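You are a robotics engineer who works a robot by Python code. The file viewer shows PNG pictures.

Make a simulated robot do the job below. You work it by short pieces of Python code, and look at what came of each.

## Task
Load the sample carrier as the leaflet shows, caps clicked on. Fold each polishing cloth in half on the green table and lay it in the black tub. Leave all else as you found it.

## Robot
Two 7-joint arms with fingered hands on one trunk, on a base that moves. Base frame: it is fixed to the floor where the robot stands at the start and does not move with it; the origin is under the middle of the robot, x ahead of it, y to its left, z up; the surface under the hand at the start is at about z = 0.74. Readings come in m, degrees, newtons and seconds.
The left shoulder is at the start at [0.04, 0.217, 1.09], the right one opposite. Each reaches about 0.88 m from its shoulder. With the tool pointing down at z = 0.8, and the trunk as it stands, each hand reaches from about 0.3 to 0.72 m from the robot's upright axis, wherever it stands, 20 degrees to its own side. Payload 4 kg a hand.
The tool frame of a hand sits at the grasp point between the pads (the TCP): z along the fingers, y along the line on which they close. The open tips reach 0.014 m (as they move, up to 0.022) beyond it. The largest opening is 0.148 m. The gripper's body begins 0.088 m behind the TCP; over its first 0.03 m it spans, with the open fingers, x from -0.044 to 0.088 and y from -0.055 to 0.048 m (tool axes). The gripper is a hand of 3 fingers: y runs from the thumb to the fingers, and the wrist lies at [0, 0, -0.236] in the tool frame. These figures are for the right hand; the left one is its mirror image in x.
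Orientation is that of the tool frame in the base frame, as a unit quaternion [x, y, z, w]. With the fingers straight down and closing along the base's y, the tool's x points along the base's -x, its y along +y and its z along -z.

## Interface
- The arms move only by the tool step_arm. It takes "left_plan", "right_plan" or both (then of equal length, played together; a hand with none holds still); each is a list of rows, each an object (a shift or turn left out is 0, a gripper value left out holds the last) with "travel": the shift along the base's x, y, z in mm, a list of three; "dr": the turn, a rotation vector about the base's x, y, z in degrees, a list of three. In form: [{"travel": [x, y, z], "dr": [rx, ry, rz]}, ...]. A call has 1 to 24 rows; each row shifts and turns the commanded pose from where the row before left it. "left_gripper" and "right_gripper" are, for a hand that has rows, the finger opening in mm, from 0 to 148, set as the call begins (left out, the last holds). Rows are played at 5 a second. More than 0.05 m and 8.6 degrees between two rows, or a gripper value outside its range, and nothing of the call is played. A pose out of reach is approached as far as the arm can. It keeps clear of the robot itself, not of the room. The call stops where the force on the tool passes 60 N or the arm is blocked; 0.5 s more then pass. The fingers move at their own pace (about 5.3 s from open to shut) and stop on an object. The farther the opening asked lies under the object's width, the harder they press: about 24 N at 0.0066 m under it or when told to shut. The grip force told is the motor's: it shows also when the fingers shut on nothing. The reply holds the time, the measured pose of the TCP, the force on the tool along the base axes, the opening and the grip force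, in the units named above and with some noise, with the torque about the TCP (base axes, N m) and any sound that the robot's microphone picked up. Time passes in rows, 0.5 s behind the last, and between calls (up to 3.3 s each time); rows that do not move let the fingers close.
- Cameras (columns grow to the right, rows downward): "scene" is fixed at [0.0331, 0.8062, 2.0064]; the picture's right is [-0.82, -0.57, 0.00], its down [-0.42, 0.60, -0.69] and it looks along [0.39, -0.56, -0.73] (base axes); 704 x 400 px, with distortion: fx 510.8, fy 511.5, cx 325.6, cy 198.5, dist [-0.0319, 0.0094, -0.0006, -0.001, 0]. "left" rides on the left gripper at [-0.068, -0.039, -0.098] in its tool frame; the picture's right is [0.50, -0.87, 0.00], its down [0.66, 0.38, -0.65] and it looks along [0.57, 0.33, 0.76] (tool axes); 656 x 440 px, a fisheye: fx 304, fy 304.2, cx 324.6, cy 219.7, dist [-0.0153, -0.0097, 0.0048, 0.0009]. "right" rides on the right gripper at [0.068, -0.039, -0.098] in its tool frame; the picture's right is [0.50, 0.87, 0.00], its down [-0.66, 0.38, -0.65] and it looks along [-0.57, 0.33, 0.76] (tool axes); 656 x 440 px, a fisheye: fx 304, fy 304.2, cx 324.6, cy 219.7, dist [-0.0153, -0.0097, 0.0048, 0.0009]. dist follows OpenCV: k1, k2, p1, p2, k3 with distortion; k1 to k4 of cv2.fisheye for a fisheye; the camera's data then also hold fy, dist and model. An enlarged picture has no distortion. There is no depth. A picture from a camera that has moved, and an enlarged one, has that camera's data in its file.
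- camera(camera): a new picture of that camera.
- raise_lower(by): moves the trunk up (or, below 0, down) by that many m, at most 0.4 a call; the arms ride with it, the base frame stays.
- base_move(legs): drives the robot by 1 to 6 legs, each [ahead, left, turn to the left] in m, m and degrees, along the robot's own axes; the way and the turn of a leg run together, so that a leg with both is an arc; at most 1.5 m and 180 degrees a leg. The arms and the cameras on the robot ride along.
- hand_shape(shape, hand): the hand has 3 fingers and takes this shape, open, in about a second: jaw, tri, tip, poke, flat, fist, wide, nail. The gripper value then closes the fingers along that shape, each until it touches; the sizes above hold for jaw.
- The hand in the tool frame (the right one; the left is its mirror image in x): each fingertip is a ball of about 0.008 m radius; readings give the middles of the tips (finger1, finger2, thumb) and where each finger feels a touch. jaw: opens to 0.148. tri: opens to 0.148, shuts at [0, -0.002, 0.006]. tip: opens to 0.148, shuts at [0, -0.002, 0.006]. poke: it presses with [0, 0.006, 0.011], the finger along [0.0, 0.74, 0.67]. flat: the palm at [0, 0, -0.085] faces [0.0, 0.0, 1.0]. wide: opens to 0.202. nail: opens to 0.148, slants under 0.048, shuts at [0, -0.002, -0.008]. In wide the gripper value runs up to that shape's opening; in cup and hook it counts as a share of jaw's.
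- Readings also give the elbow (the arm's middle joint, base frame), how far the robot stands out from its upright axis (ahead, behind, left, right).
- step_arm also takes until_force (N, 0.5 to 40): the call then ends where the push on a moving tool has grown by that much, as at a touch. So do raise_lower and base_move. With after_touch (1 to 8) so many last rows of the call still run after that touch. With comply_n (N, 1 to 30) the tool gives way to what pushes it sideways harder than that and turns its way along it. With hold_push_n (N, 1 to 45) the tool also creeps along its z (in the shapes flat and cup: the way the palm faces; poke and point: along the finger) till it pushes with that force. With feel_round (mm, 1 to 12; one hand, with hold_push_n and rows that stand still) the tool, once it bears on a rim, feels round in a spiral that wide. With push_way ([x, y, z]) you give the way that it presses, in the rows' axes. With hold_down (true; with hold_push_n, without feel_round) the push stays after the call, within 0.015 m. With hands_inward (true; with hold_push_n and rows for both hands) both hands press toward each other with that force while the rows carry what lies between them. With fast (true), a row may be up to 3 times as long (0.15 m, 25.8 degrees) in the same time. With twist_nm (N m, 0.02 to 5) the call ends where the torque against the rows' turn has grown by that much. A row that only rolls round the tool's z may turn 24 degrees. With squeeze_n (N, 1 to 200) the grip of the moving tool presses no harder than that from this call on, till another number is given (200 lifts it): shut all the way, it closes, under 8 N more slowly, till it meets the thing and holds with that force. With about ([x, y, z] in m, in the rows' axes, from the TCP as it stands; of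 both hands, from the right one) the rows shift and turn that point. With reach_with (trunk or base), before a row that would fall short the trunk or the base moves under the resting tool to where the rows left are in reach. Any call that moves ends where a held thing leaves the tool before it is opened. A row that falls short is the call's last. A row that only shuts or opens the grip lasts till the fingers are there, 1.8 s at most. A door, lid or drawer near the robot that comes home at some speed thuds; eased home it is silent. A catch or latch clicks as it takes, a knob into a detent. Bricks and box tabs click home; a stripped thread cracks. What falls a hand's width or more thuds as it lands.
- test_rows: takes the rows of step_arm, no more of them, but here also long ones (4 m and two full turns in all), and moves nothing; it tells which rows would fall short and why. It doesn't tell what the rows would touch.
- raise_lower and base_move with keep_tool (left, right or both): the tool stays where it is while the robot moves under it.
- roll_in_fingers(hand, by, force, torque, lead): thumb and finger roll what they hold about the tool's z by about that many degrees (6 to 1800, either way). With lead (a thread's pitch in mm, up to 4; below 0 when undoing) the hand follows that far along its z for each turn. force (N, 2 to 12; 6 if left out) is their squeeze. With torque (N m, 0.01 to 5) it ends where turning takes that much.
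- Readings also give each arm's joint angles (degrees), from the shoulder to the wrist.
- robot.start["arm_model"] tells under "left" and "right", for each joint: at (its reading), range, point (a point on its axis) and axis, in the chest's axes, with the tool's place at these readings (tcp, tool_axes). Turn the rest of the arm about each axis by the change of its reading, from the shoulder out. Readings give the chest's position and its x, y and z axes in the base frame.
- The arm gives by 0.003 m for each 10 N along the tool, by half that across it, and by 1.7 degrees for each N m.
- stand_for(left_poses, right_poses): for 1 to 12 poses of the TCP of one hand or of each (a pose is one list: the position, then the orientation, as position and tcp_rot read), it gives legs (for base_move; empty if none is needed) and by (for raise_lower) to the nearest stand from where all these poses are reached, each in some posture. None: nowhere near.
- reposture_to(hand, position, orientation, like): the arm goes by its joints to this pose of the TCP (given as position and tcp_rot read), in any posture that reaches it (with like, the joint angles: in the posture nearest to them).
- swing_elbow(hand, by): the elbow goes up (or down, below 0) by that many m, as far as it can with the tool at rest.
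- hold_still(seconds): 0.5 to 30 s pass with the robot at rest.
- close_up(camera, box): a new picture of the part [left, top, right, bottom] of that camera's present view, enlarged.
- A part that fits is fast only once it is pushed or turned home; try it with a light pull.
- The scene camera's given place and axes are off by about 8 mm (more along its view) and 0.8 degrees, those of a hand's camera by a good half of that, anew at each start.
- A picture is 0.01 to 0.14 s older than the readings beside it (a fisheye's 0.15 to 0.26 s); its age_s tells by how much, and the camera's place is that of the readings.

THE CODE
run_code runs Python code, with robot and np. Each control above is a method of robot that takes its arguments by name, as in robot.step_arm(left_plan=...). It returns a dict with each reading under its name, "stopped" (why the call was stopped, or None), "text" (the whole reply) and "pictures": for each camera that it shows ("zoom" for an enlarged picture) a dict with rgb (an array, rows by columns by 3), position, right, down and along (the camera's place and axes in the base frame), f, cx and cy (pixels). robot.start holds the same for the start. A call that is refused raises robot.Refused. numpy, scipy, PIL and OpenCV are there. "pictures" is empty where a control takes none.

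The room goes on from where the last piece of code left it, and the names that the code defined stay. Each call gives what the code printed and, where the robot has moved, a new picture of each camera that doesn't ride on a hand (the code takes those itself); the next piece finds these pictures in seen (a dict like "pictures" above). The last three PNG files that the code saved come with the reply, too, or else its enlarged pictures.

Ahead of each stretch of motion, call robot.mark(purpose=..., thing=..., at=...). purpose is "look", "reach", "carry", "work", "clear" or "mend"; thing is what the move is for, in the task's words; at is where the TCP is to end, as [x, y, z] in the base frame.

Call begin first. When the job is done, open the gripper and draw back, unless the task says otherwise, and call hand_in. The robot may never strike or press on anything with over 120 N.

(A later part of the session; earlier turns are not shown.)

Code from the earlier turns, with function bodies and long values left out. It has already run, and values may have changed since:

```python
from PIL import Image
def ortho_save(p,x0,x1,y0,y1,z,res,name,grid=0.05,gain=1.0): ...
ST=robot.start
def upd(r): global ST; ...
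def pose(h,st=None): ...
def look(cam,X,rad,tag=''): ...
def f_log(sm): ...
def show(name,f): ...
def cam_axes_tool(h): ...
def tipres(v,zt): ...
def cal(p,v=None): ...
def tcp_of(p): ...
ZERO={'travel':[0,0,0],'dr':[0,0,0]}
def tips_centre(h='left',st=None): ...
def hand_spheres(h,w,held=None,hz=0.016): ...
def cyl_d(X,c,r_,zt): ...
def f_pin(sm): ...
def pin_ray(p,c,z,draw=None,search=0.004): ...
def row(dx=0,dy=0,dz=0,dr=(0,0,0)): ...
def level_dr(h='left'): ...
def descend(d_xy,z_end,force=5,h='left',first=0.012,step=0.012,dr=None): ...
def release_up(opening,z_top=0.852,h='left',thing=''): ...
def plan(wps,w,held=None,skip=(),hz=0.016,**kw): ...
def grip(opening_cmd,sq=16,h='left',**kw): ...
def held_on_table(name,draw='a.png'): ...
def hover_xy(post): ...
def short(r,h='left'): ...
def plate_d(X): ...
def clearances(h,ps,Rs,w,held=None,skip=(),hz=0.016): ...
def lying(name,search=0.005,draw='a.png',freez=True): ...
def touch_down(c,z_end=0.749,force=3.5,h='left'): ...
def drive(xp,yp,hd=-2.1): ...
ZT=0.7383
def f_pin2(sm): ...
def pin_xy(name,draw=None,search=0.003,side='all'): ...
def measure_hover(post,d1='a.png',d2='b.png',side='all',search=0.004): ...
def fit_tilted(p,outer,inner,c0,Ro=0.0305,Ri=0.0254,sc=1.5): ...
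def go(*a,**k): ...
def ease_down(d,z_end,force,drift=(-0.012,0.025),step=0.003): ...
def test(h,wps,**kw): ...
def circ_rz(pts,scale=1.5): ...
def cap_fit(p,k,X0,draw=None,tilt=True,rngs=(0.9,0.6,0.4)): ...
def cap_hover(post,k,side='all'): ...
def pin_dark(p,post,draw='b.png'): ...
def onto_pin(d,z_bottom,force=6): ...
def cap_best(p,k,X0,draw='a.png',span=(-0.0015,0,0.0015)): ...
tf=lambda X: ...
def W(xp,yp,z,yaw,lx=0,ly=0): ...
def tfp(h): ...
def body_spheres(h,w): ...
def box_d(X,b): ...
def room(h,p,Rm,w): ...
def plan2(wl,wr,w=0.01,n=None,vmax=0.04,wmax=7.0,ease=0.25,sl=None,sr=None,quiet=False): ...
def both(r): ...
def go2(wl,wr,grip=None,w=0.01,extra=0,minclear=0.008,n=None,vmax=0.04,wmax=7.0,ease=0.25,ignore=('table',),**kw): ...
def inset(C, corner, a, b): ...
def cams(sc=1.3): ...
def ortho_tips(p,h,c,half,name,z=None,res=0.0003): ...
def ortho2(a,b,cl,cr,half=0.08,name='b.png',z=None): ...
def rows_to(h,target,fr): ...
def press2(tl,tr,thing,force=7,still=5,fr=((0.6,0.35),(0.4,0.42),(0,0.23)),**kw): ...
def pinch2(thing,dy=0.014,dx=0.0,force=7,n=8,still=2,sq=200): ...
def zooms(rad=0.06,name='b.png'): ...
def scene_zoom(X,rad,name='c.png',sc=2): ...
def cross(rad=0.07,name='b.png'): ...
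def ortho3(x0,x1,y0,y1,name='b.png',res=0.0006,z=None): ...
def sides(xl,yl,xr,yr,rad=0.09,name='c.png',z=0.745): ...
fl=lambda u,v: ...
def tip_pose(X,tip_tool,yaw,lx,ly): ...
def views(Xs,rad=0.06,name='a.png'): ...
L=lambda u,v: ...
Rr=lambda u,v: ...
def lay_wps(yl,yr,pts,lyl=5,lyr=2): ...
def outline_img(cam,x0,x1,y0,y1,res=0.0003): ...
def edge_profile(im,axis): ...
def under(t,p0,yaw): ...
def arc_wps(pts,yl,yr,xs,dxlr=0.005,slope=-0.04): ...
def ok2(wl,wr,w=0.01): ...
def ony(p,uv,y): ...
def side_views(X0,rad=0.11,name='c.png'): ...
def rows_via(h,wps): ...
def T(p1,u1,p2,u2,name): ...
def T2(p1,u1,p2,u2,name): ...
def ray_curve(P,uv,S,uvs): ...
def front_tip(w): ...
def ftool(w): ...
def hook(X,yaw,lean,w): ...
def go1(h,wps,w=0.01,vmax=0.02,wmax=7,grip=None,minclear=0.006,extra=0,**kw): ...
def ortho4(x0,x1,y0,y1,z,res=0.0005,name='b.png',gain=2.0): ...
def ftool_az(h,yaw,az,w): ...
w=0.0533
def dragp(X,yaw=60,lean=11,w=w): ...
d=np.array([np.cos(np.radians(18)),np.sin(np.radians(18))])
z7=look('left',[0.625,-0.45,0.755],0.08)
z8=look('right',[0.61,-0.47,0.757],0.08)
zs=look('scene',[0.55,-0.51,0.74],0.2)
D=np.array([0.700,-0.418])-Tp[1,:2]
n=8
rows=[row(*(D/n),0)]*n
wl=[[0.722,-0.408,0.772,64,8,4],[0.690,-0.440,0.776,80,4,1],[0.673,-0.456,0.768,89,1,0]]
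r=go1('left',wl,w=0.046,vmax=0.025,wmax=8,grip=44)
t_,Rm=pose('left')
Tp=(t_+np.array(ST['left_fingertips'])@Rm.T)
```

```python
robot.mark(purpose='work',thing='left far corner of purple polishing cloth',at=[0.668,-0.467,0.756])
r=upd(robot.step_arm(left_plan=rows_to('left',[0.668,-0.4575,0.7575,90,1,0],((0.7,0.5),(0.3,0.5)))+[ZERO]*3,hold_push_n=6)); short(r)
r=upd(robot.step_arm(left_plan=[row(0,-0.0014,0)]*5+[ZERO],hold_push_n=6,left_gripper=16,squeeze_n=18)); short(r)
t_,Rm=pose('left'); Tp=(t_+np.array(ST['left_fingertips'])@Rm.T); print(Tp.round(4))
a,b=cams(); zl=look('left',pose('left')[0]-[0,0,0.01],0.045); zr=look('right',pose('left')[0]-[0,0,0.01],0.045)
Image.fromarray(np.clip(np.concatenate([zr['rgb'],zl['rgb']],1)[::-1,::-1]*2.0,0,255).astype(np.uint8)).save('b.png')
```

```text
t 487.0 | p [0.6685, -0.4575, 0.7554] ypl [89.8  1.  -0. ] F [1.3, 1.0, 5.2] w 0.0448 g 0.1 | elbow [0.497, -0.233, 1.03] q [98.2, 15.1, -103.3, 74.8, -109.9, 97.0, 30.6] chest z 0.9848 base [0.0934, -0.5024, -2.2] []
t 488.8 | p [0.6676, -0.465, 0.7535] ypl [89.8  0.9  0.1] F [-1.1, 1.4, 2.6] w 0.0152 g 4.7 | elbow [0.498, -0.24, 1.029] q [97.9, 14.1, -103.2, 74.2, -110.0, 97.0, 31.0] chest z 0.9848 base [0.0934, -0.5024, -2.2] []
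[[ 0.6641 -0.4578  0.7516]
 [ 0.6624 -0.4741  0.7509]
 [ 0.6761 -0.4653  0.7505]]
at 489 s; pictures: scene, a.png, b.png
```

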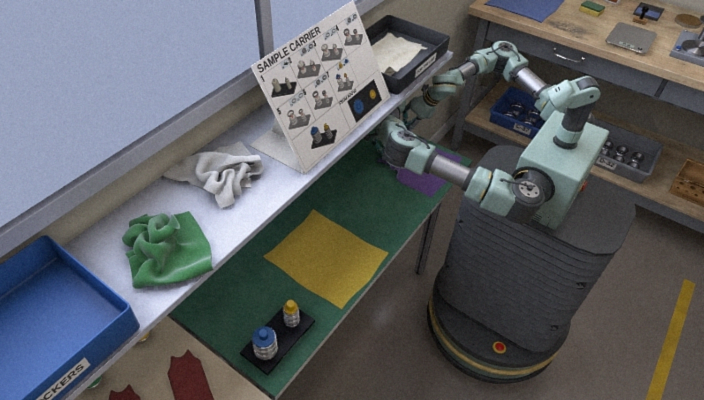

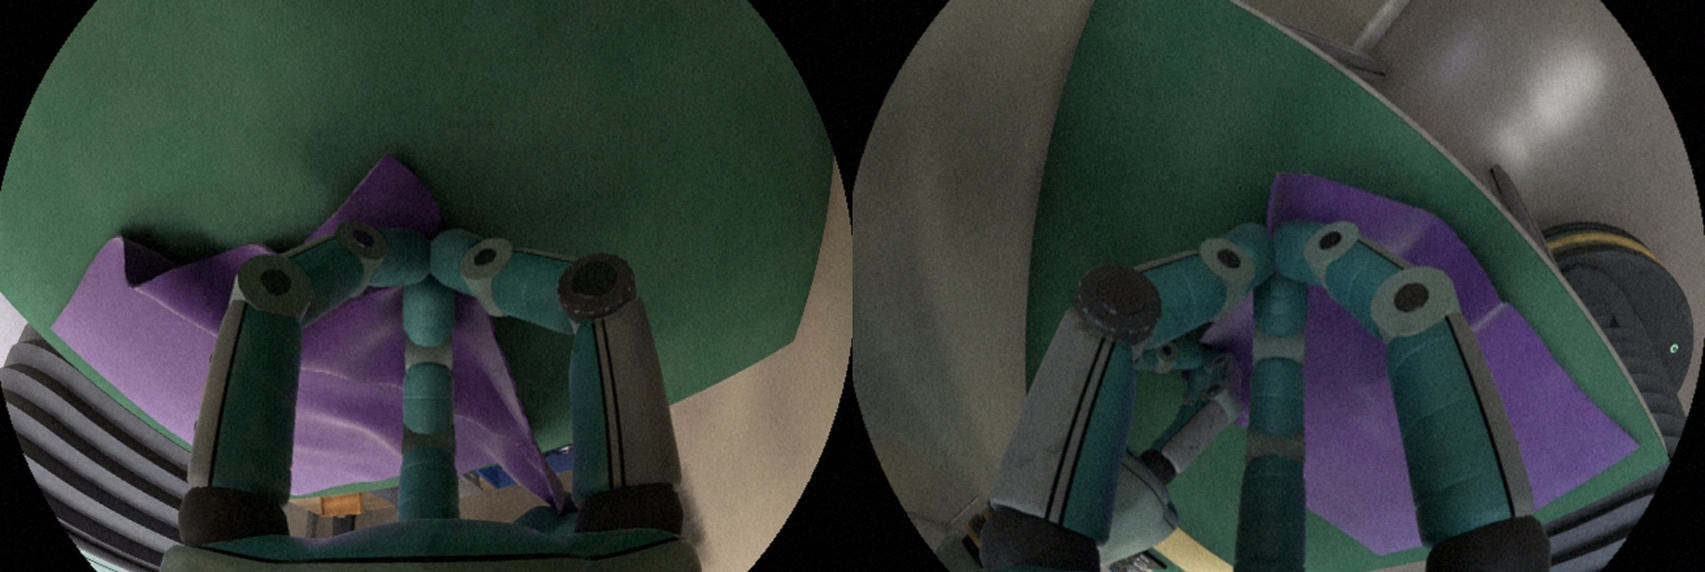

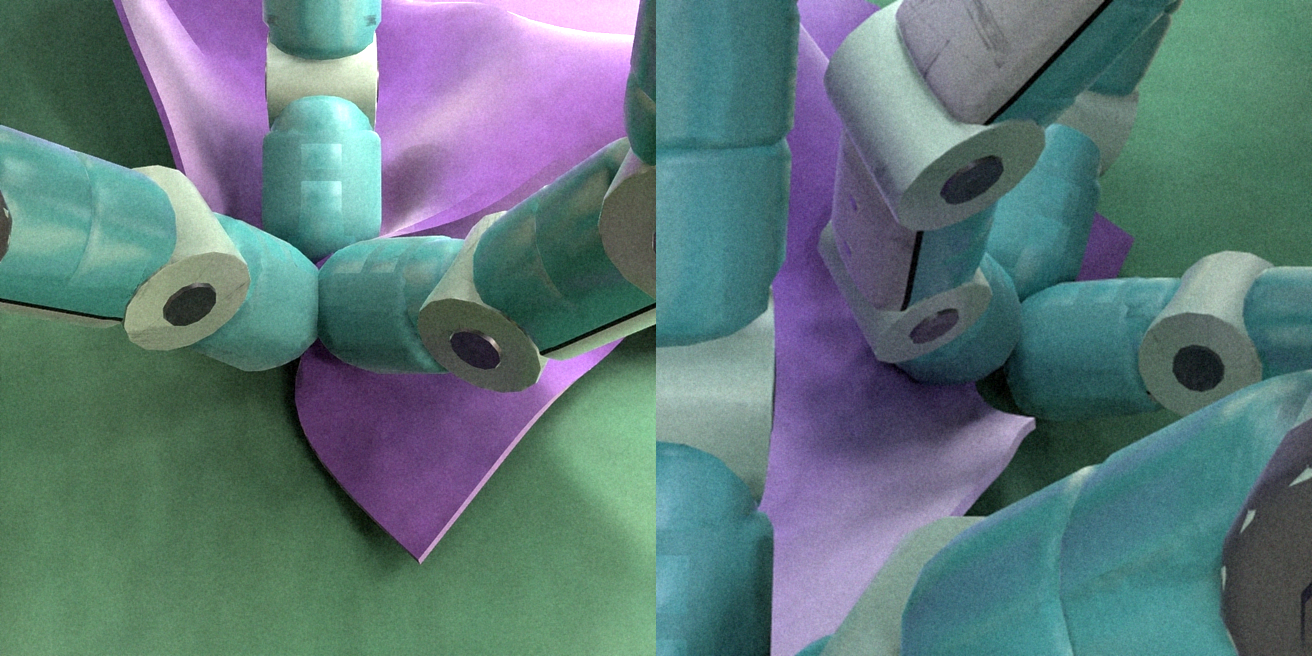

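```python
r=upd(robot.step_arm(left_plan=[ZERO]*4,hold_push_n=3,left_gripper=0,squeeze_n=18)); short(r)
p=pose('left')[0]
wl=[[p[0],p[1],0.768,90,5,0],[0.674,p[1]+0.008,0.785,90,14,-1]]
robot.mark(purpose='work',thing='fold purple polishing cloth',at=wl[-1][:3])
r=go1('left',wl,vmax=0.016,wmax=6)
print(ST['left_fingertips'])
a,b=cams(); zl=look('left',pose('left')[0]-[0,0,0.01],0.06); zr=look('right',pose('left')[0]-[0,0,0.01],0.06)
Image.fromarray(np.clip(np.concatenate([zr['rgb'],zl['rgb']],1)[::-1,::-1]*2.0,0,255).astype(np.uint8)).save('b.png')
```

```text
t 490.0 | p [0.668, -0.4646, 0.7537] ypl [89.8  0.8  0.2] F [-1.8, 1.1, 3.0] w 0.0137 g 17.9 | elbow [0.498, -0.24, 1.029] q [98.0, 14.1, -103.2, 74.1, -109.9, 97.1, 30.8] chest z 0.9847 base [0.0934, -0.5024, -2.2] []
4 rows {'l:shelf': (0.018, 4.0), 'l:table': (0.0, 0.0), 'r:shelf': (0.011, 4.0), 'hands': (0.023, 2.0)}
t 491.4 | p [0.6736, -0.4563, 0.7837] ypl [89.9 14.1 -1.1] F [-0.2, 0.6, 0.2] w 0.0133 g 18.4 | elbow [0.488, -0.203, 1.049] q [101.3, 20.0, -102.1, 89.7, -119.8, 90.9, 45.4] chest z 0.9847 base [0.0934, -0.5024, -2.2] []
[[-0.0059, 0.0035, 0.0015], [0.0087, 0.0055, 0.0025], [-0.0002, -0.0078, 0.0024]]
at 492 s; pictures: scene, a.png, b.png
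```

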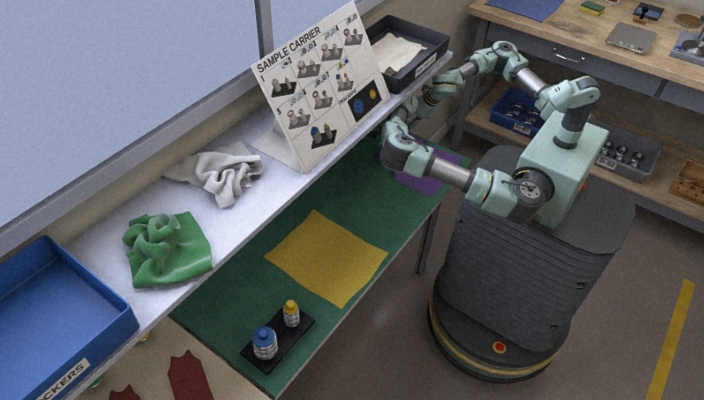

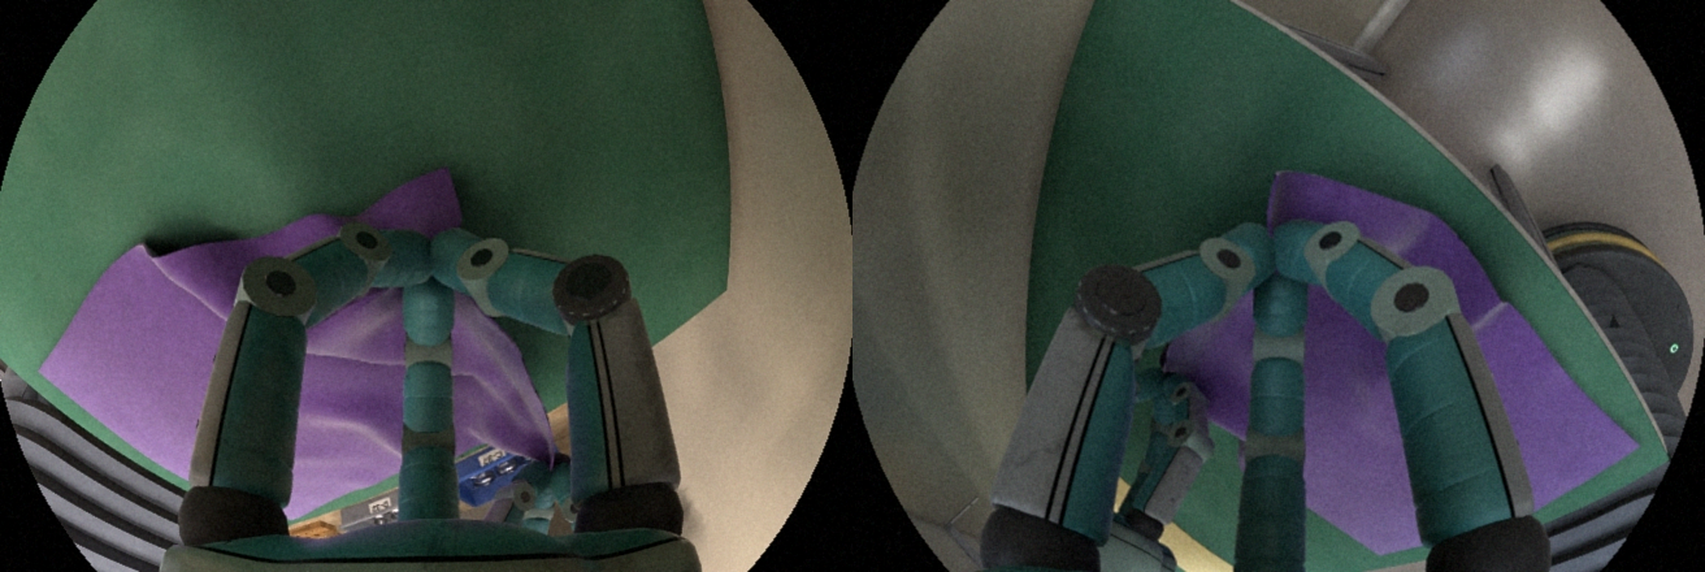

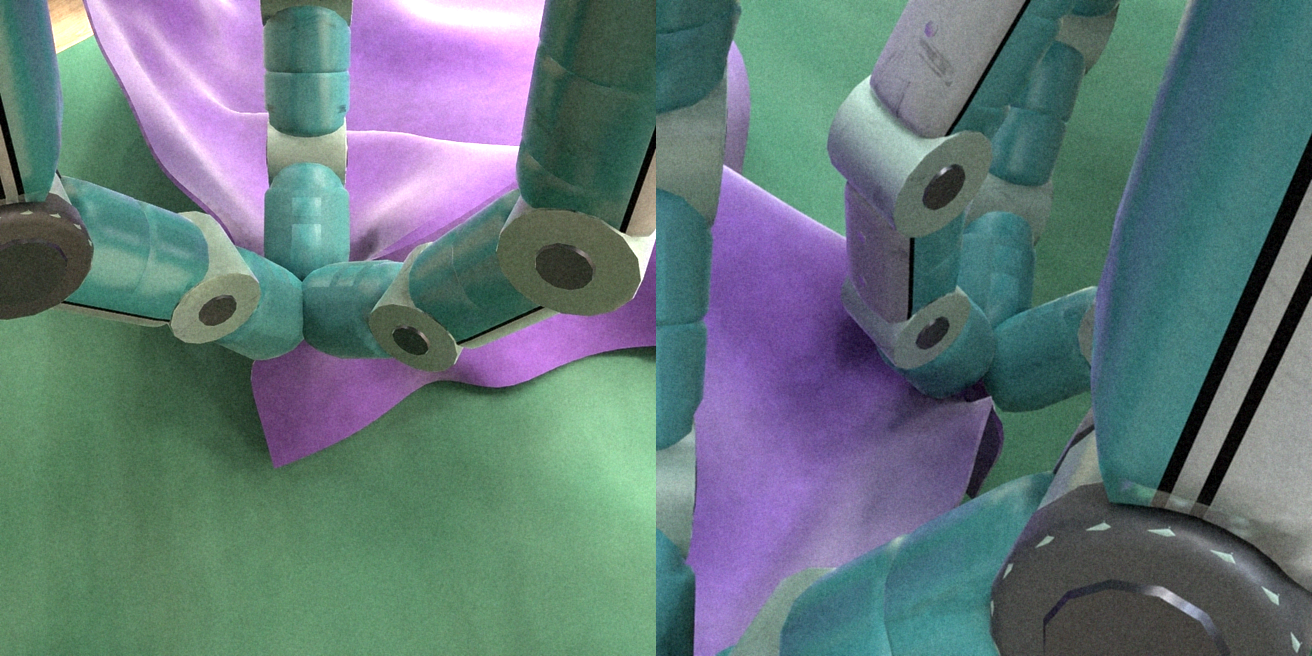

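```python
wl=[[0.697,-0.447,0.792,90,22,-3]]; wr=[[0.692,-0.607,0.795,90,23,3]]
print(ok2(wl,wr))
robot.mark(purpose='work',thing='fold purple polishing cloth',at=wl[-1][:3])
r=go2(wl,wr,vmax=0.014,wmax=5)
a,b=cams(); ortho3(0.40,0.76,-0.68,-0.34,res=0.0007); zs=scene_zoom([0.56,-0.50,0.76],0.18)
```

```text
(True, 'every row is in reach\nleft fingertips at the last pose, as now bent (base frame): [[0.695, -0.441, 0.789], [0.693, -0.456, 0.789], [0.706, -0.447, 0.792]]\nright fingertips at the last pose, as now bent (base frame): [[0.691, -0.612, 0.786], [0.687, -0.6, 0.786], [0.699, -0.606, 0.791]]', {'l:shelf': (0.019, 0.0), 'l:table': (0.029, 0.0), 'r:shelf': (0.011, 0.0), 'r:table': (0.039, 2.0), 'r:tub': (0.039, 1.0), 'hands': (0.028, 0.5)})
4 rows {'l:shelf': (0.019, 0.0), 'l:table': (0.029, 0.0), 'r:shelf': (0.011, 0.5), 'r:table': (0.039, 4.0), 'r:tub': (0.039, 2.0), 'hands': (0.028, 1.5)}
t 492.8 | p [0.6965, -0.4473, 0.7918] ypl [89.8 21.9 -3. ] F [-1.6, -1.0, 0.1] w 0.0133 g 18.1 | elbow [0.483, -0.185, 1.046] q [101.1, 22.9, -101.8, 93.1, -126.1, 86.2, 50.0] chest z 0.9847 base [0.0934, -0.5024, -2.2] []
t 492.8 | p [0.692, -0.6063, 0.7953] ypl [89.9 23.1  3.2] F [-0.8, 2.6, -1.5] w 0.0 g 13.9 | elbow [0.457, -0.862, 1.028] q [97.6, 25.3, -96.1, 94.5, -130.4, 89.3, 43.8] chest z 0.9847 base [0.0934, -0.5024, -2.2] []
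at 493 s; pictures: scene, a.png, b.png, c.png
```

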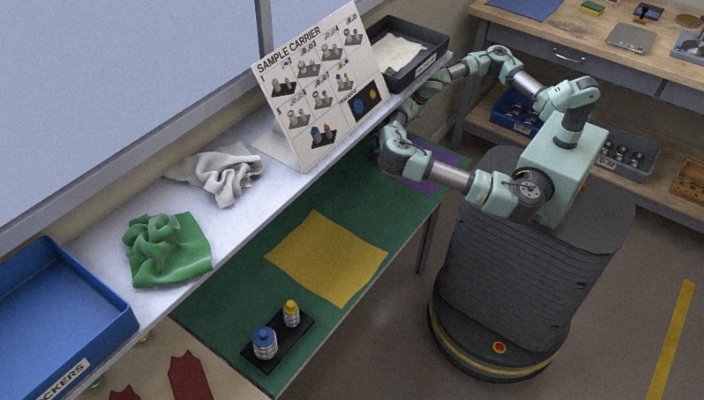

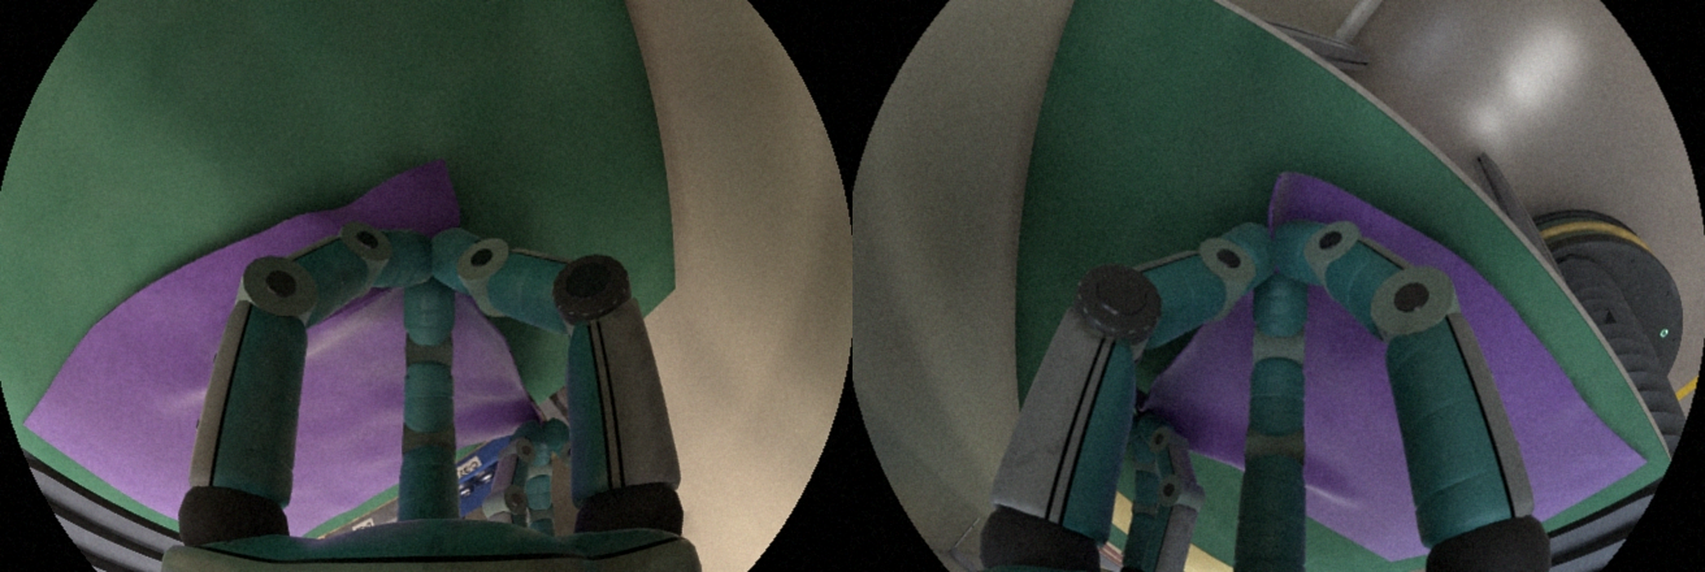

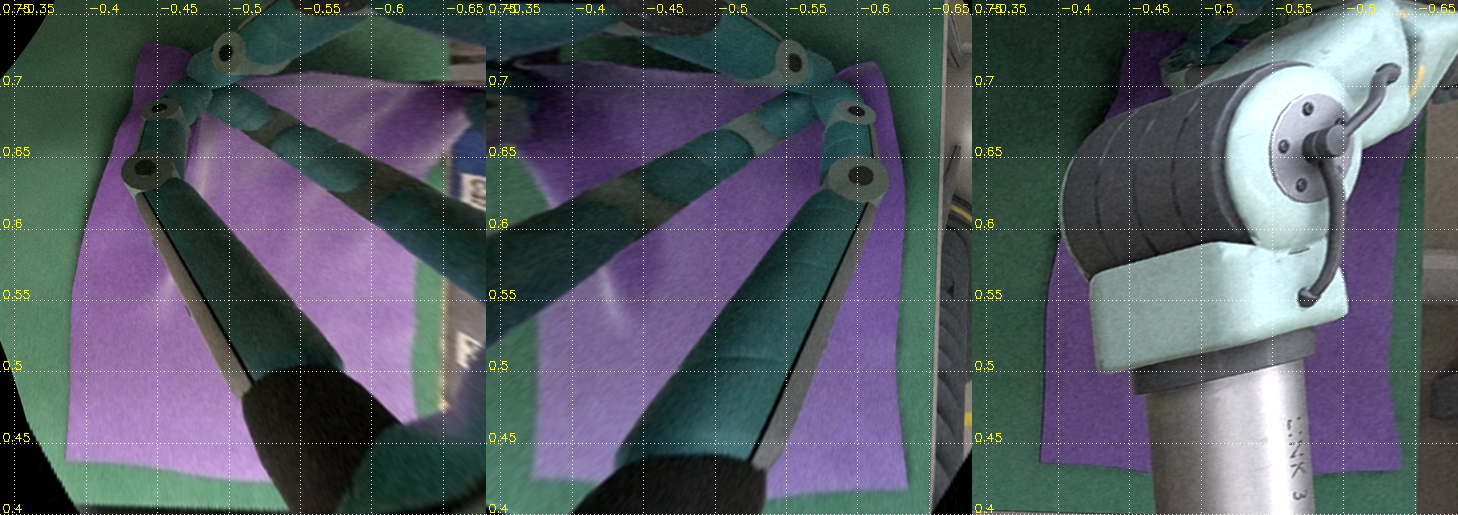

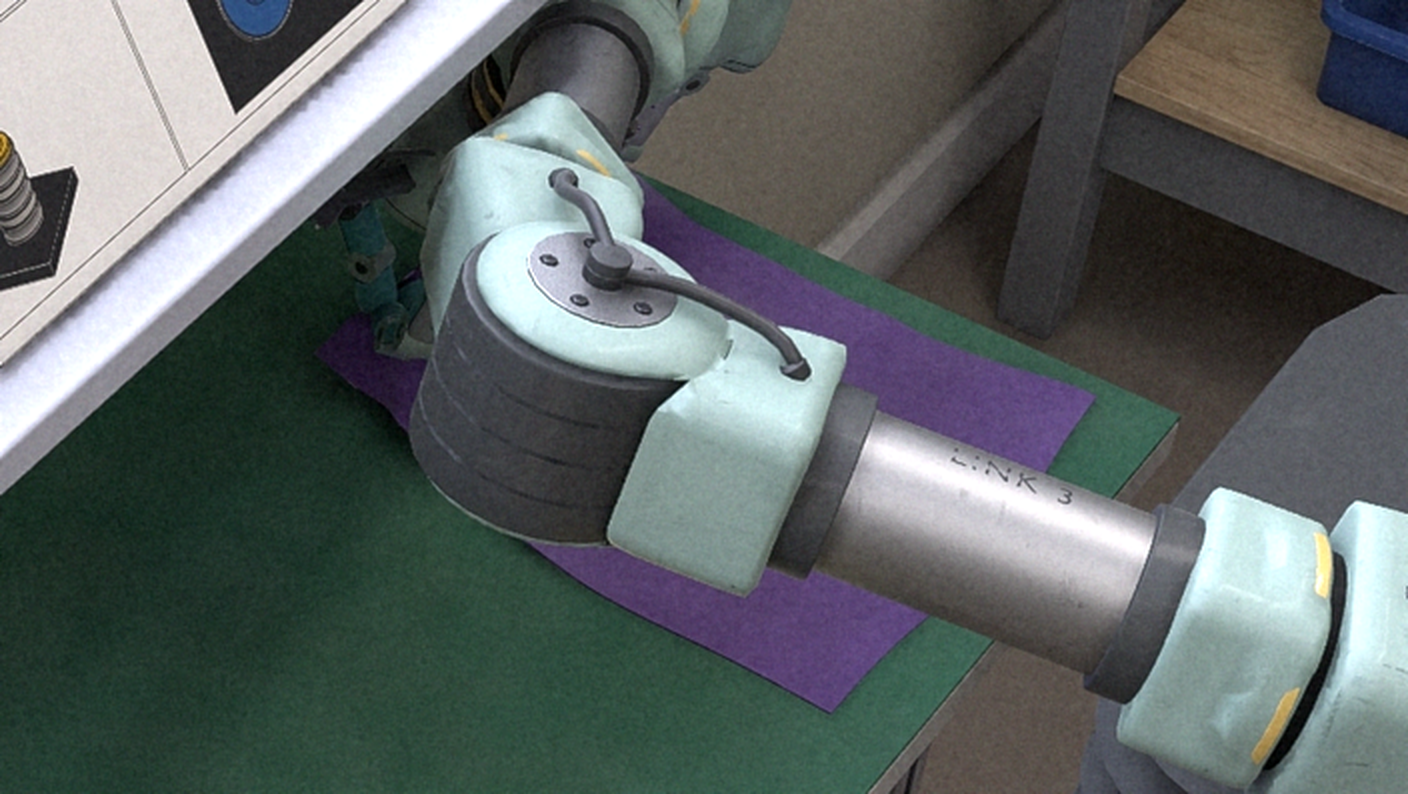

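```python
P_=[(0.668,0.822,31,0.15),(0.630,0.848,37,0.35),(0.585,0.858,39,0.55),(0.546,0.847,36,0.75),(0.512,0.822,32,0.9)]
wl=[[x+0.004,-0.451+0.006*k,z,90+35*k,ln,-4] for x,z,ln,k in P_]; wr=[[x-0.004,-0.606+0.006*k,z,90-25*k,ln,4] for x,z,ln,k in P_]
o=ok2(wl,wr); print(o); assert o[0]
robot.mark(purpose='work',thing='fold purple polishing cloth',at=wl[-1][:3])
r=go2(wl,wr,vmax=0.022,wmax=6)
M=(pose('left')[0]+pose('right')[0])/2
za,zb=side_views(M+[0.02,0,-0.03],0.12)
a,b=cams(); ortho3(0.38,0.70,-0.69,-0.34,res=0.0007)
```

```text
(True, 'every row is in reach\nleft fingertips at the last pose, as now bent (base frame): [[0.513, -0.442, 0.817], [0.518, -0.455, 0.821], [0.524, -0.441, 0.823]]\nright fingertips at the last pose, as now bent (base frame): [[0.506, -0.604, 0.811], [0.507, -0.592, 0.814], [0.516, -0.602, 0.819]]', {'l:shelf': (0.011, 2.5), 'l:table': (0.036, 0.0), 'r:shelf': (0.012, 2.5), 'r:table': (0.039, 0.0), 'r:tub': (0.039, 1.5), 'hands': (0.016, 9.0)})
14 rows {'l:shelf': (0.011, 3.0), 'l:table': (0.036, 0.0), 'r:shelf': (0.011, 3.0), 'r:table': (0.039, 0.0), 'r:tub': (0.039, 2.0), 'hands': (0.016, 14.0)}
t 496.4 | p [0.5163, -0.4456, 0.8221] ypl [121.6  31.8  -4. ] F [-0.1, 0.4, 1.3] w 0.0133 g 18.2 | elbow [0.474, -0.167, 1.063] q [103.5, 25.9, -95.6, 139.4, -148.7, 111.5, 111.7] chest z 0.9851 base [0.0934, -0.5024, -2.2] []
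t 496.4 | p [0.5077, -0.6014, 0.8221] ypl [67.5 31.8  3.6] F [0.0, 1.7, -2.2] w 0.0 g 14.5 | elbow [0.443, -0.887, 1.042] q [99.8, 29.8, -91.5, 141.5, -150.8, 113.6, 94.9] chest z 0.9851 base [0.0934, -0.5024, -2.2] []
at 496 s; pictures: scene, c.png, a.png, b.png
```

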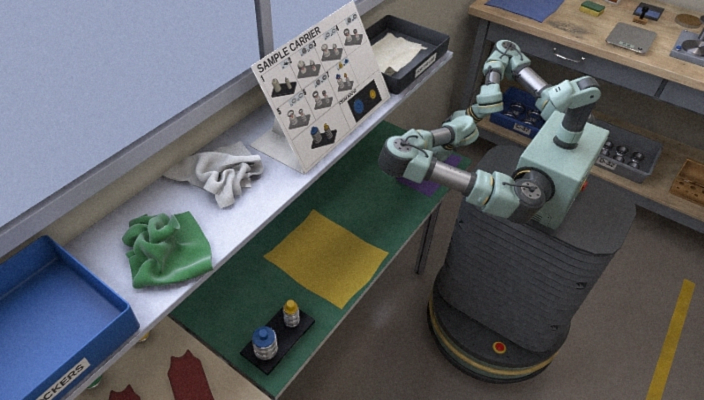

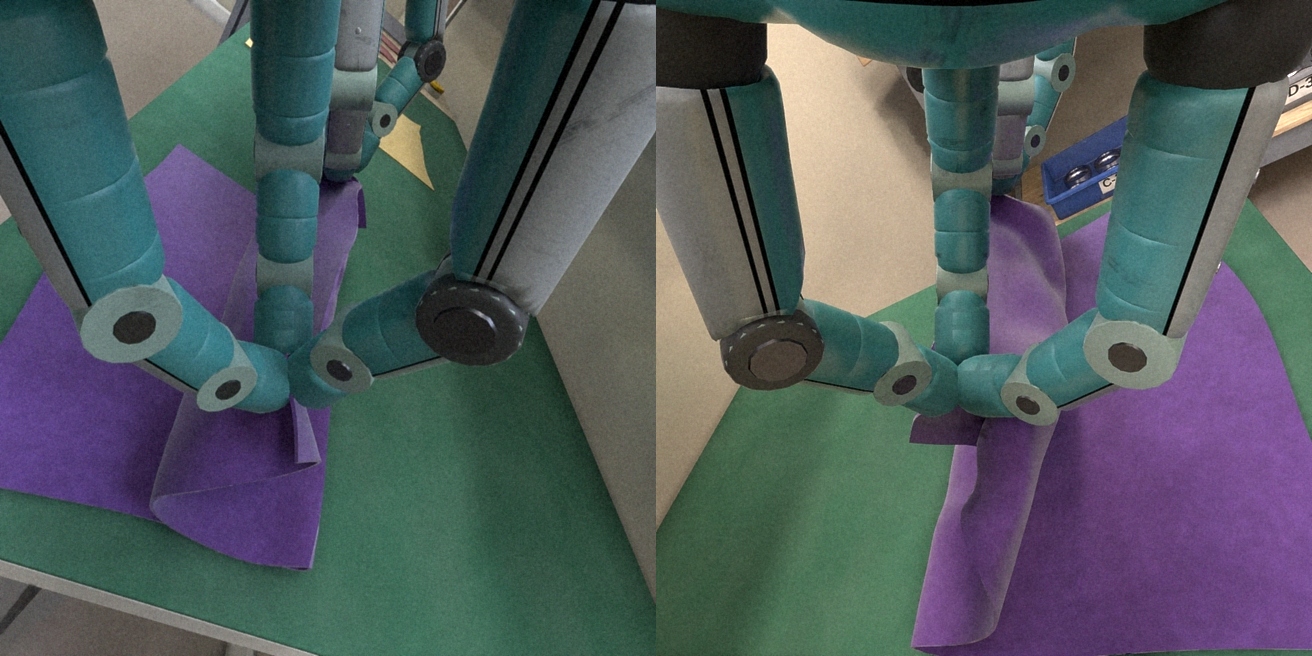

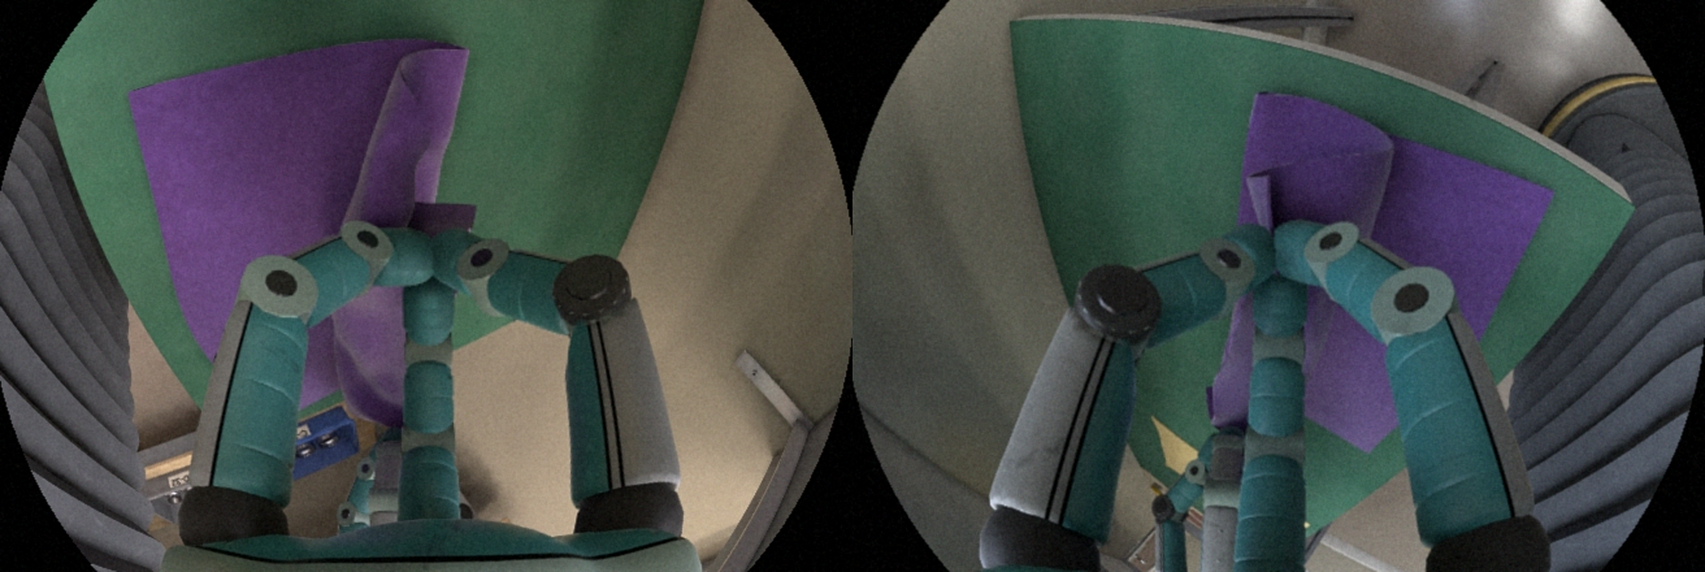

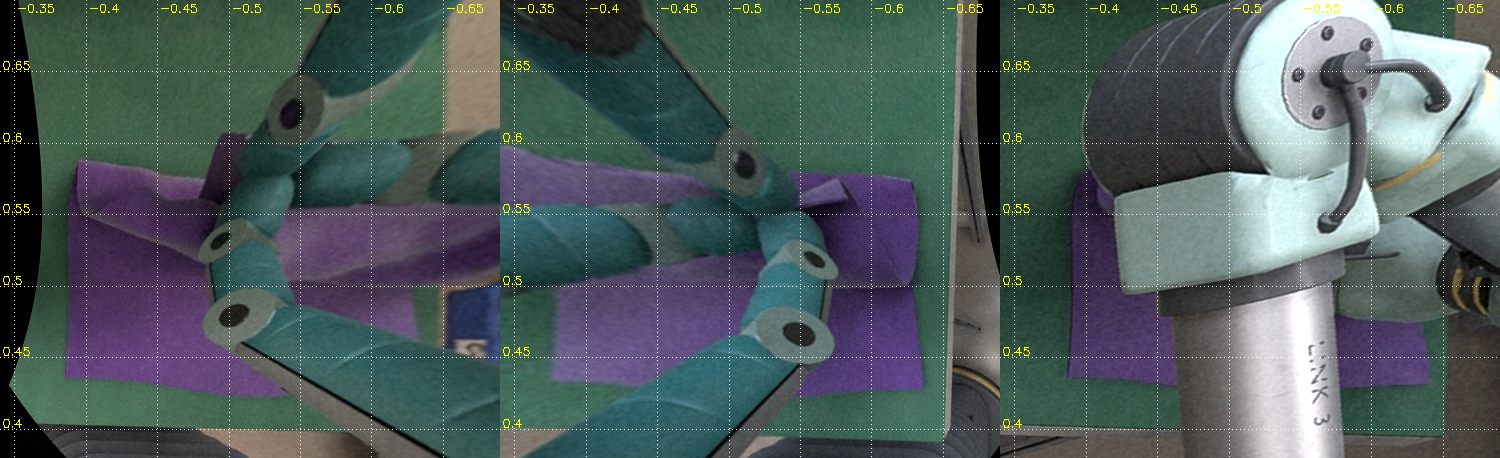

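```python
wl=[[0.490,-0.443,0.799,137,27,-4],[0.469,-0.441,0.776,150,21,-3]]; wr=[[0.474,-0.600,0.799,56,23,3],[0.451,-0.599,0.777,45,17,3]]
o=ok2(wl,wr); print(o); assert o[0]
robot.mark(purpose='work',thing='fold purple polishing cloth',at=wl[-1][:3])
r=go2(wl,wr,vmax=0.018,wmax=6)
M=(pose('left')[0]+pose('right')[0])/2
za,zb=side_views(M+[0.03,0,-0.02],0.12)
a,b=cams(); ortho3(0.38,0.66,-0.69,-0.34,res=0.0007)
```

```text
(True, 'every row is in reach\nleft fingertips at the last pose, as now bent (base frame): [[0.464, -0.439, 0.772], [0.475, -0.449, 0.776], [0.474, -0.434, 0.774]]\nright fingertips at the last pose, as now bent (base frame): [[0.446, -0.598, 0.767], [0.452, -0.588, 0.77], [0.457, -0.601, 0.771]]', {'l:table': (0.018, 6.0), 'r:table': (0.02, 6.0), 'hands': (0.017, 0.0)})
7 rows {'l:table': (0.018, 7.0), 'r:table': (0.02, 7.0), 'hands': (0.017, 0.0)}
t 498.3 | p [0.4691, -0.441, 0.7763] ypl [150.   21.2  -2.9] F [-0.6, -1.1, 0.8] w 0.0133 g 18.3 | elbow [0.484, -0.17, 0.998] q [92.0, 25.5, -89.0, 141.4, -148.6, 119.8, 136.0] chest z 0.9844 base [0.0934, -0.5024, -2.2] []
t 498.3 | p [0.4509, -0.5986, 0.7769] ypl [45.2 16.8  3. ] F [0.2, 2.0, -0.7] w 0.0 g 13.9 | elbow [0.451, -0.88, 0.988] q [90.1, 28.4, -85.3, 141.6, -143.2, 118.4, 114.8] chest z 0.9844 base [0.0934, -0.5024, -2.2] []
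at 498 s; pictures: scene, c.png, a.png, b.png
```

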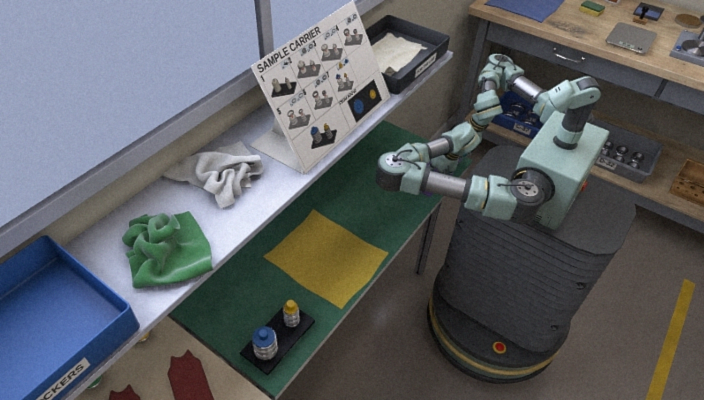

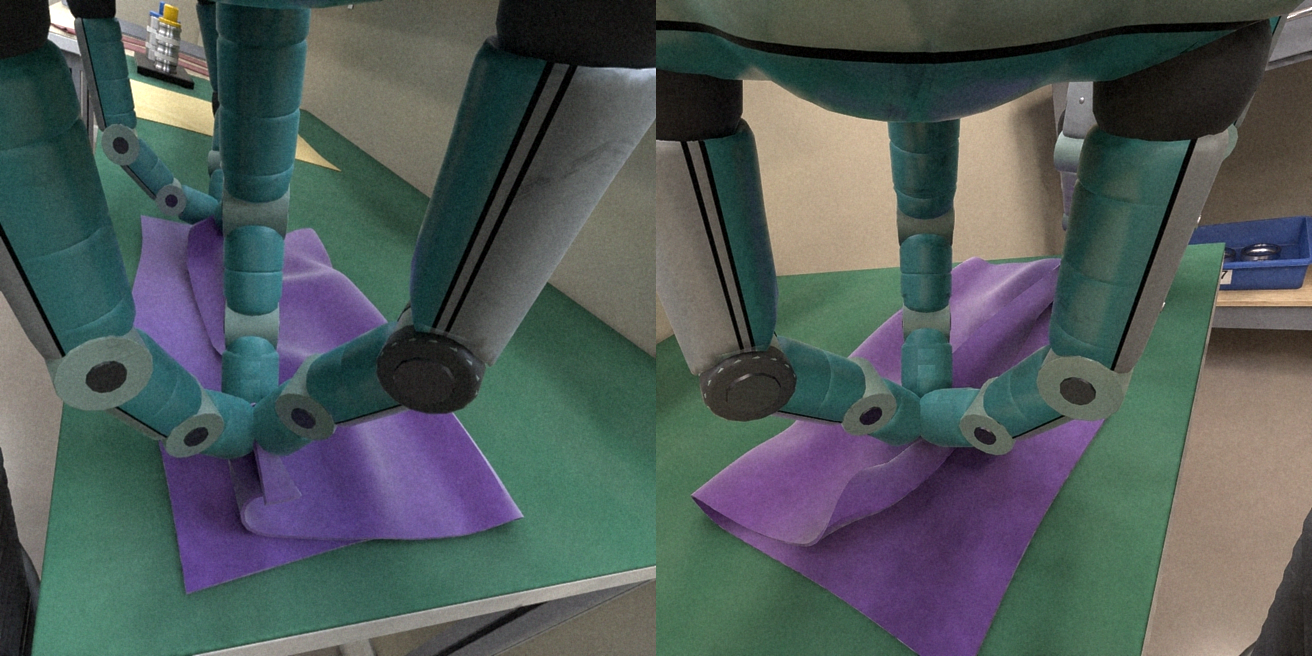

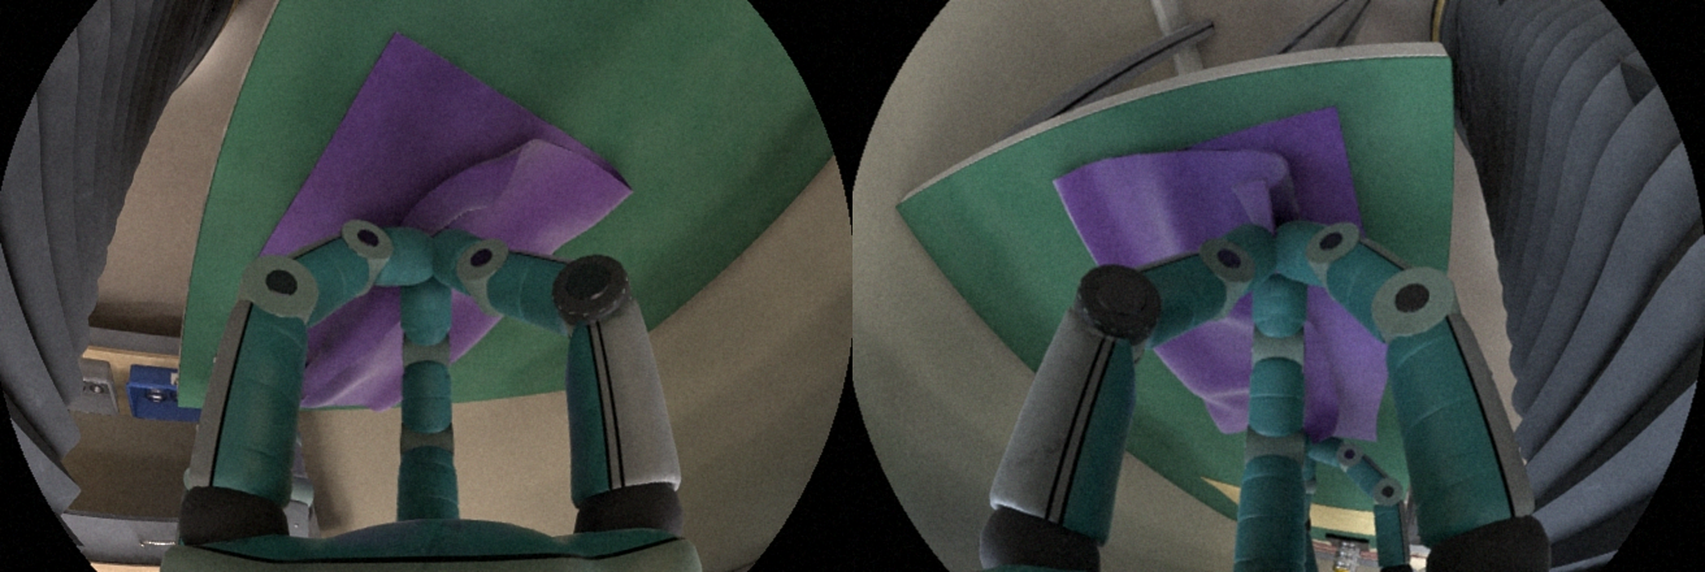

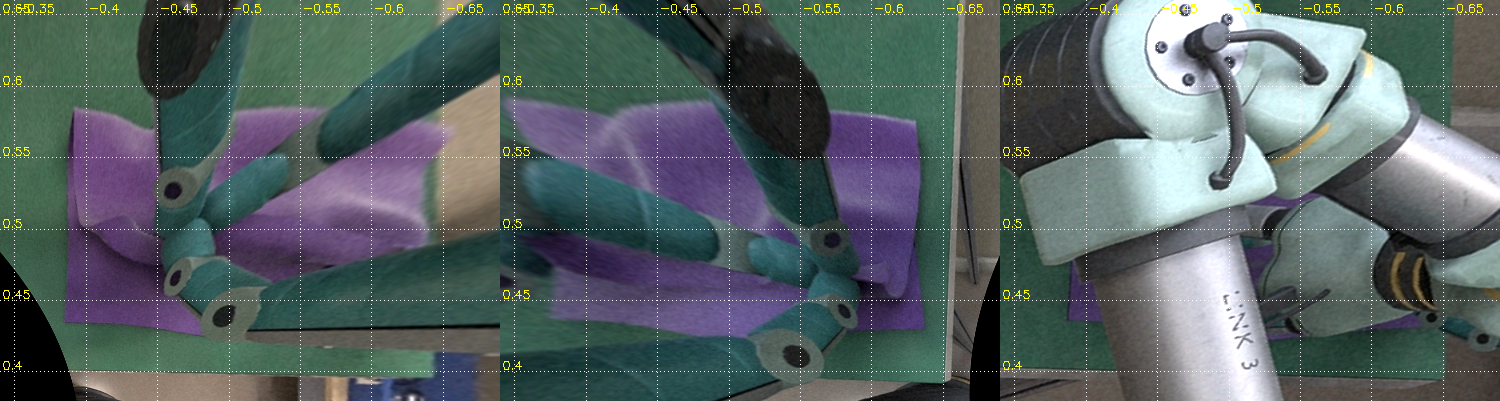

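```python
z3=look('left',[0.485,-0.43,0.758],0.05); z4=look('right',[0.48,-0.46,0.762],0.06)
Image.fromarray(np.clip(np.concatenate([z4['rgb'],z3['rgb']],1)[::-1,::-1]*2.0,0,255).astype(np.uint8)).save('a.png')
z5=look('left',[0.47,-0.58,0.762],0.06); z6=look('right',[0.46,-0.61,0.76],0.04)
Image.fromarray(np.clip(np.concatenate([z6['rgb'],z5['rgb']],1)[::-1,::-1]*2.0,0,255).astype(np.uint8)).save('b.png')
print(z3['position'],z4['position'])
```

```text
[ 0.3964 -0.3685  0.8489] [ 0.4043 -0.6794  0.8603]
at 498 s; pictures: a.png, b.png
```

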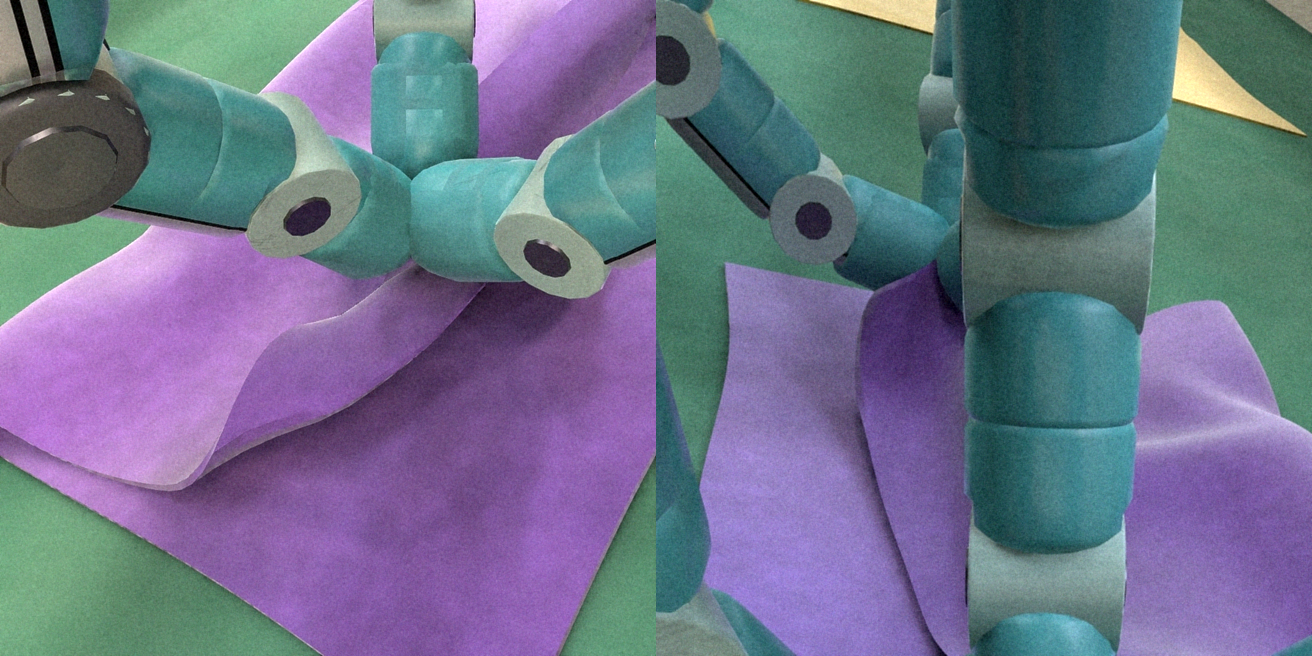

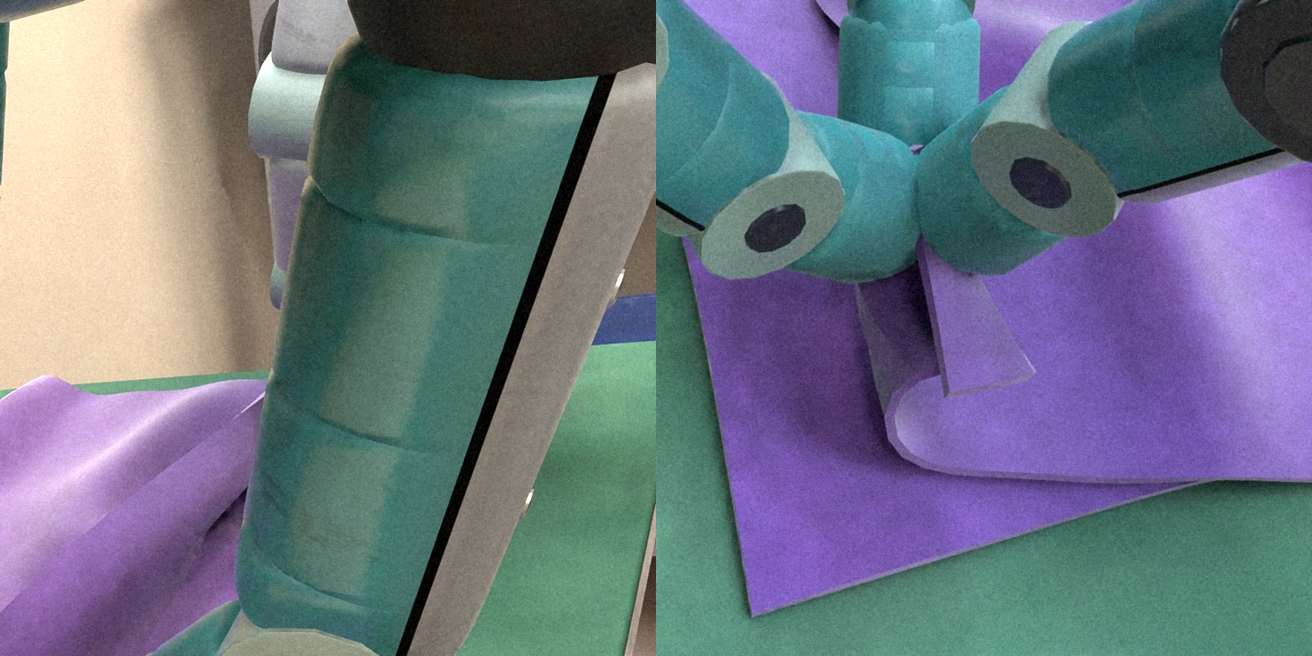

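```python
wl=[[0.466,-0.443,0.772,150,18,-2],[0.463,-0.445,0.768,150,14,-1]]; wr=[[0.439,-0.598,0.771,52,12,2],[0.429,-0.597,0.765,60,7,1]]
o=ok2(wl,wr); print(o); assert o[0]
robot.mark(purpose='work',thing='fold purple polishing cloth',at=wr[-1][:3])
r=go2(wl,wr,vmax=0.012,wmax=6)
M=(pose('left')[0]+pose('right')[0])/2
za,zb=side_views(M+[0.03,0,-0.01],0.12)
z3=look('left',[0.48,-0.43,0.755],0.05); z6=look('right',[0.445,-0.61,0.755],0.04)
Image.fromarray(np.clip(np.concatenate([z6['rgb'],z3['rgb']],1)[::-1,::-1]*2.0,0,255).astype(np.uint8)).save('a.png')
ortho3(0.38,0.66,-0.69,-0.34,res=0.0007)
```

```text
(True, 'every row is in reach\nleft fingertips at the last pose, as now bent (base frame): [[0.458, -0.443, 0.764], [0.468, -0.454, 0.767], [0.468, -0.438, 0.766]]\nright fingertips at the last pose, as now bent (base frame): [[0.423, -0.599, 0.756], [0.427, -0.587, 0.758], [0.435, -0.599, 0.759]]', {'l:table': (0.012, 4.0), 'r:table': (0.01, 4.0), 'hands': (0.032, 0.0)})
4 rows {'l:table': (0.012, 4.0), 'r:table': (0.01, 4.0), 'hands': (0.032, 0.0)}
t 499.7 | p [0.4634, -0.4443, 0.7675] ypl [150.1  13.9  -1.1] F [-1.0, -0.2, 1.1] w 0.0133 g 17.9 | elbow [0.485, -0.173, 0.9869] q [90.1, 25.0, -87.0, 136.1, -141.5, 119.0, 132.0] chest z 0.9844 base [0.0934, -0.5024, -2.2] []
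t 499.7 | p [0.4299, -0.5972, 0.7663] ypl [59.9  7.1  1. ] F [2.1, 1.1, 3.2] w 0.0 g 13.8 | elbow [0.454, -0.875, 0.987] q [90.0, 27.5, -85.9, 137.5, -132.6, 115.2, 99.5] chest z 0.9844 base [0.0934, -0.5024, -2.2] []
at 500 s; pictures: scene, c.png, a.png, b.png
```

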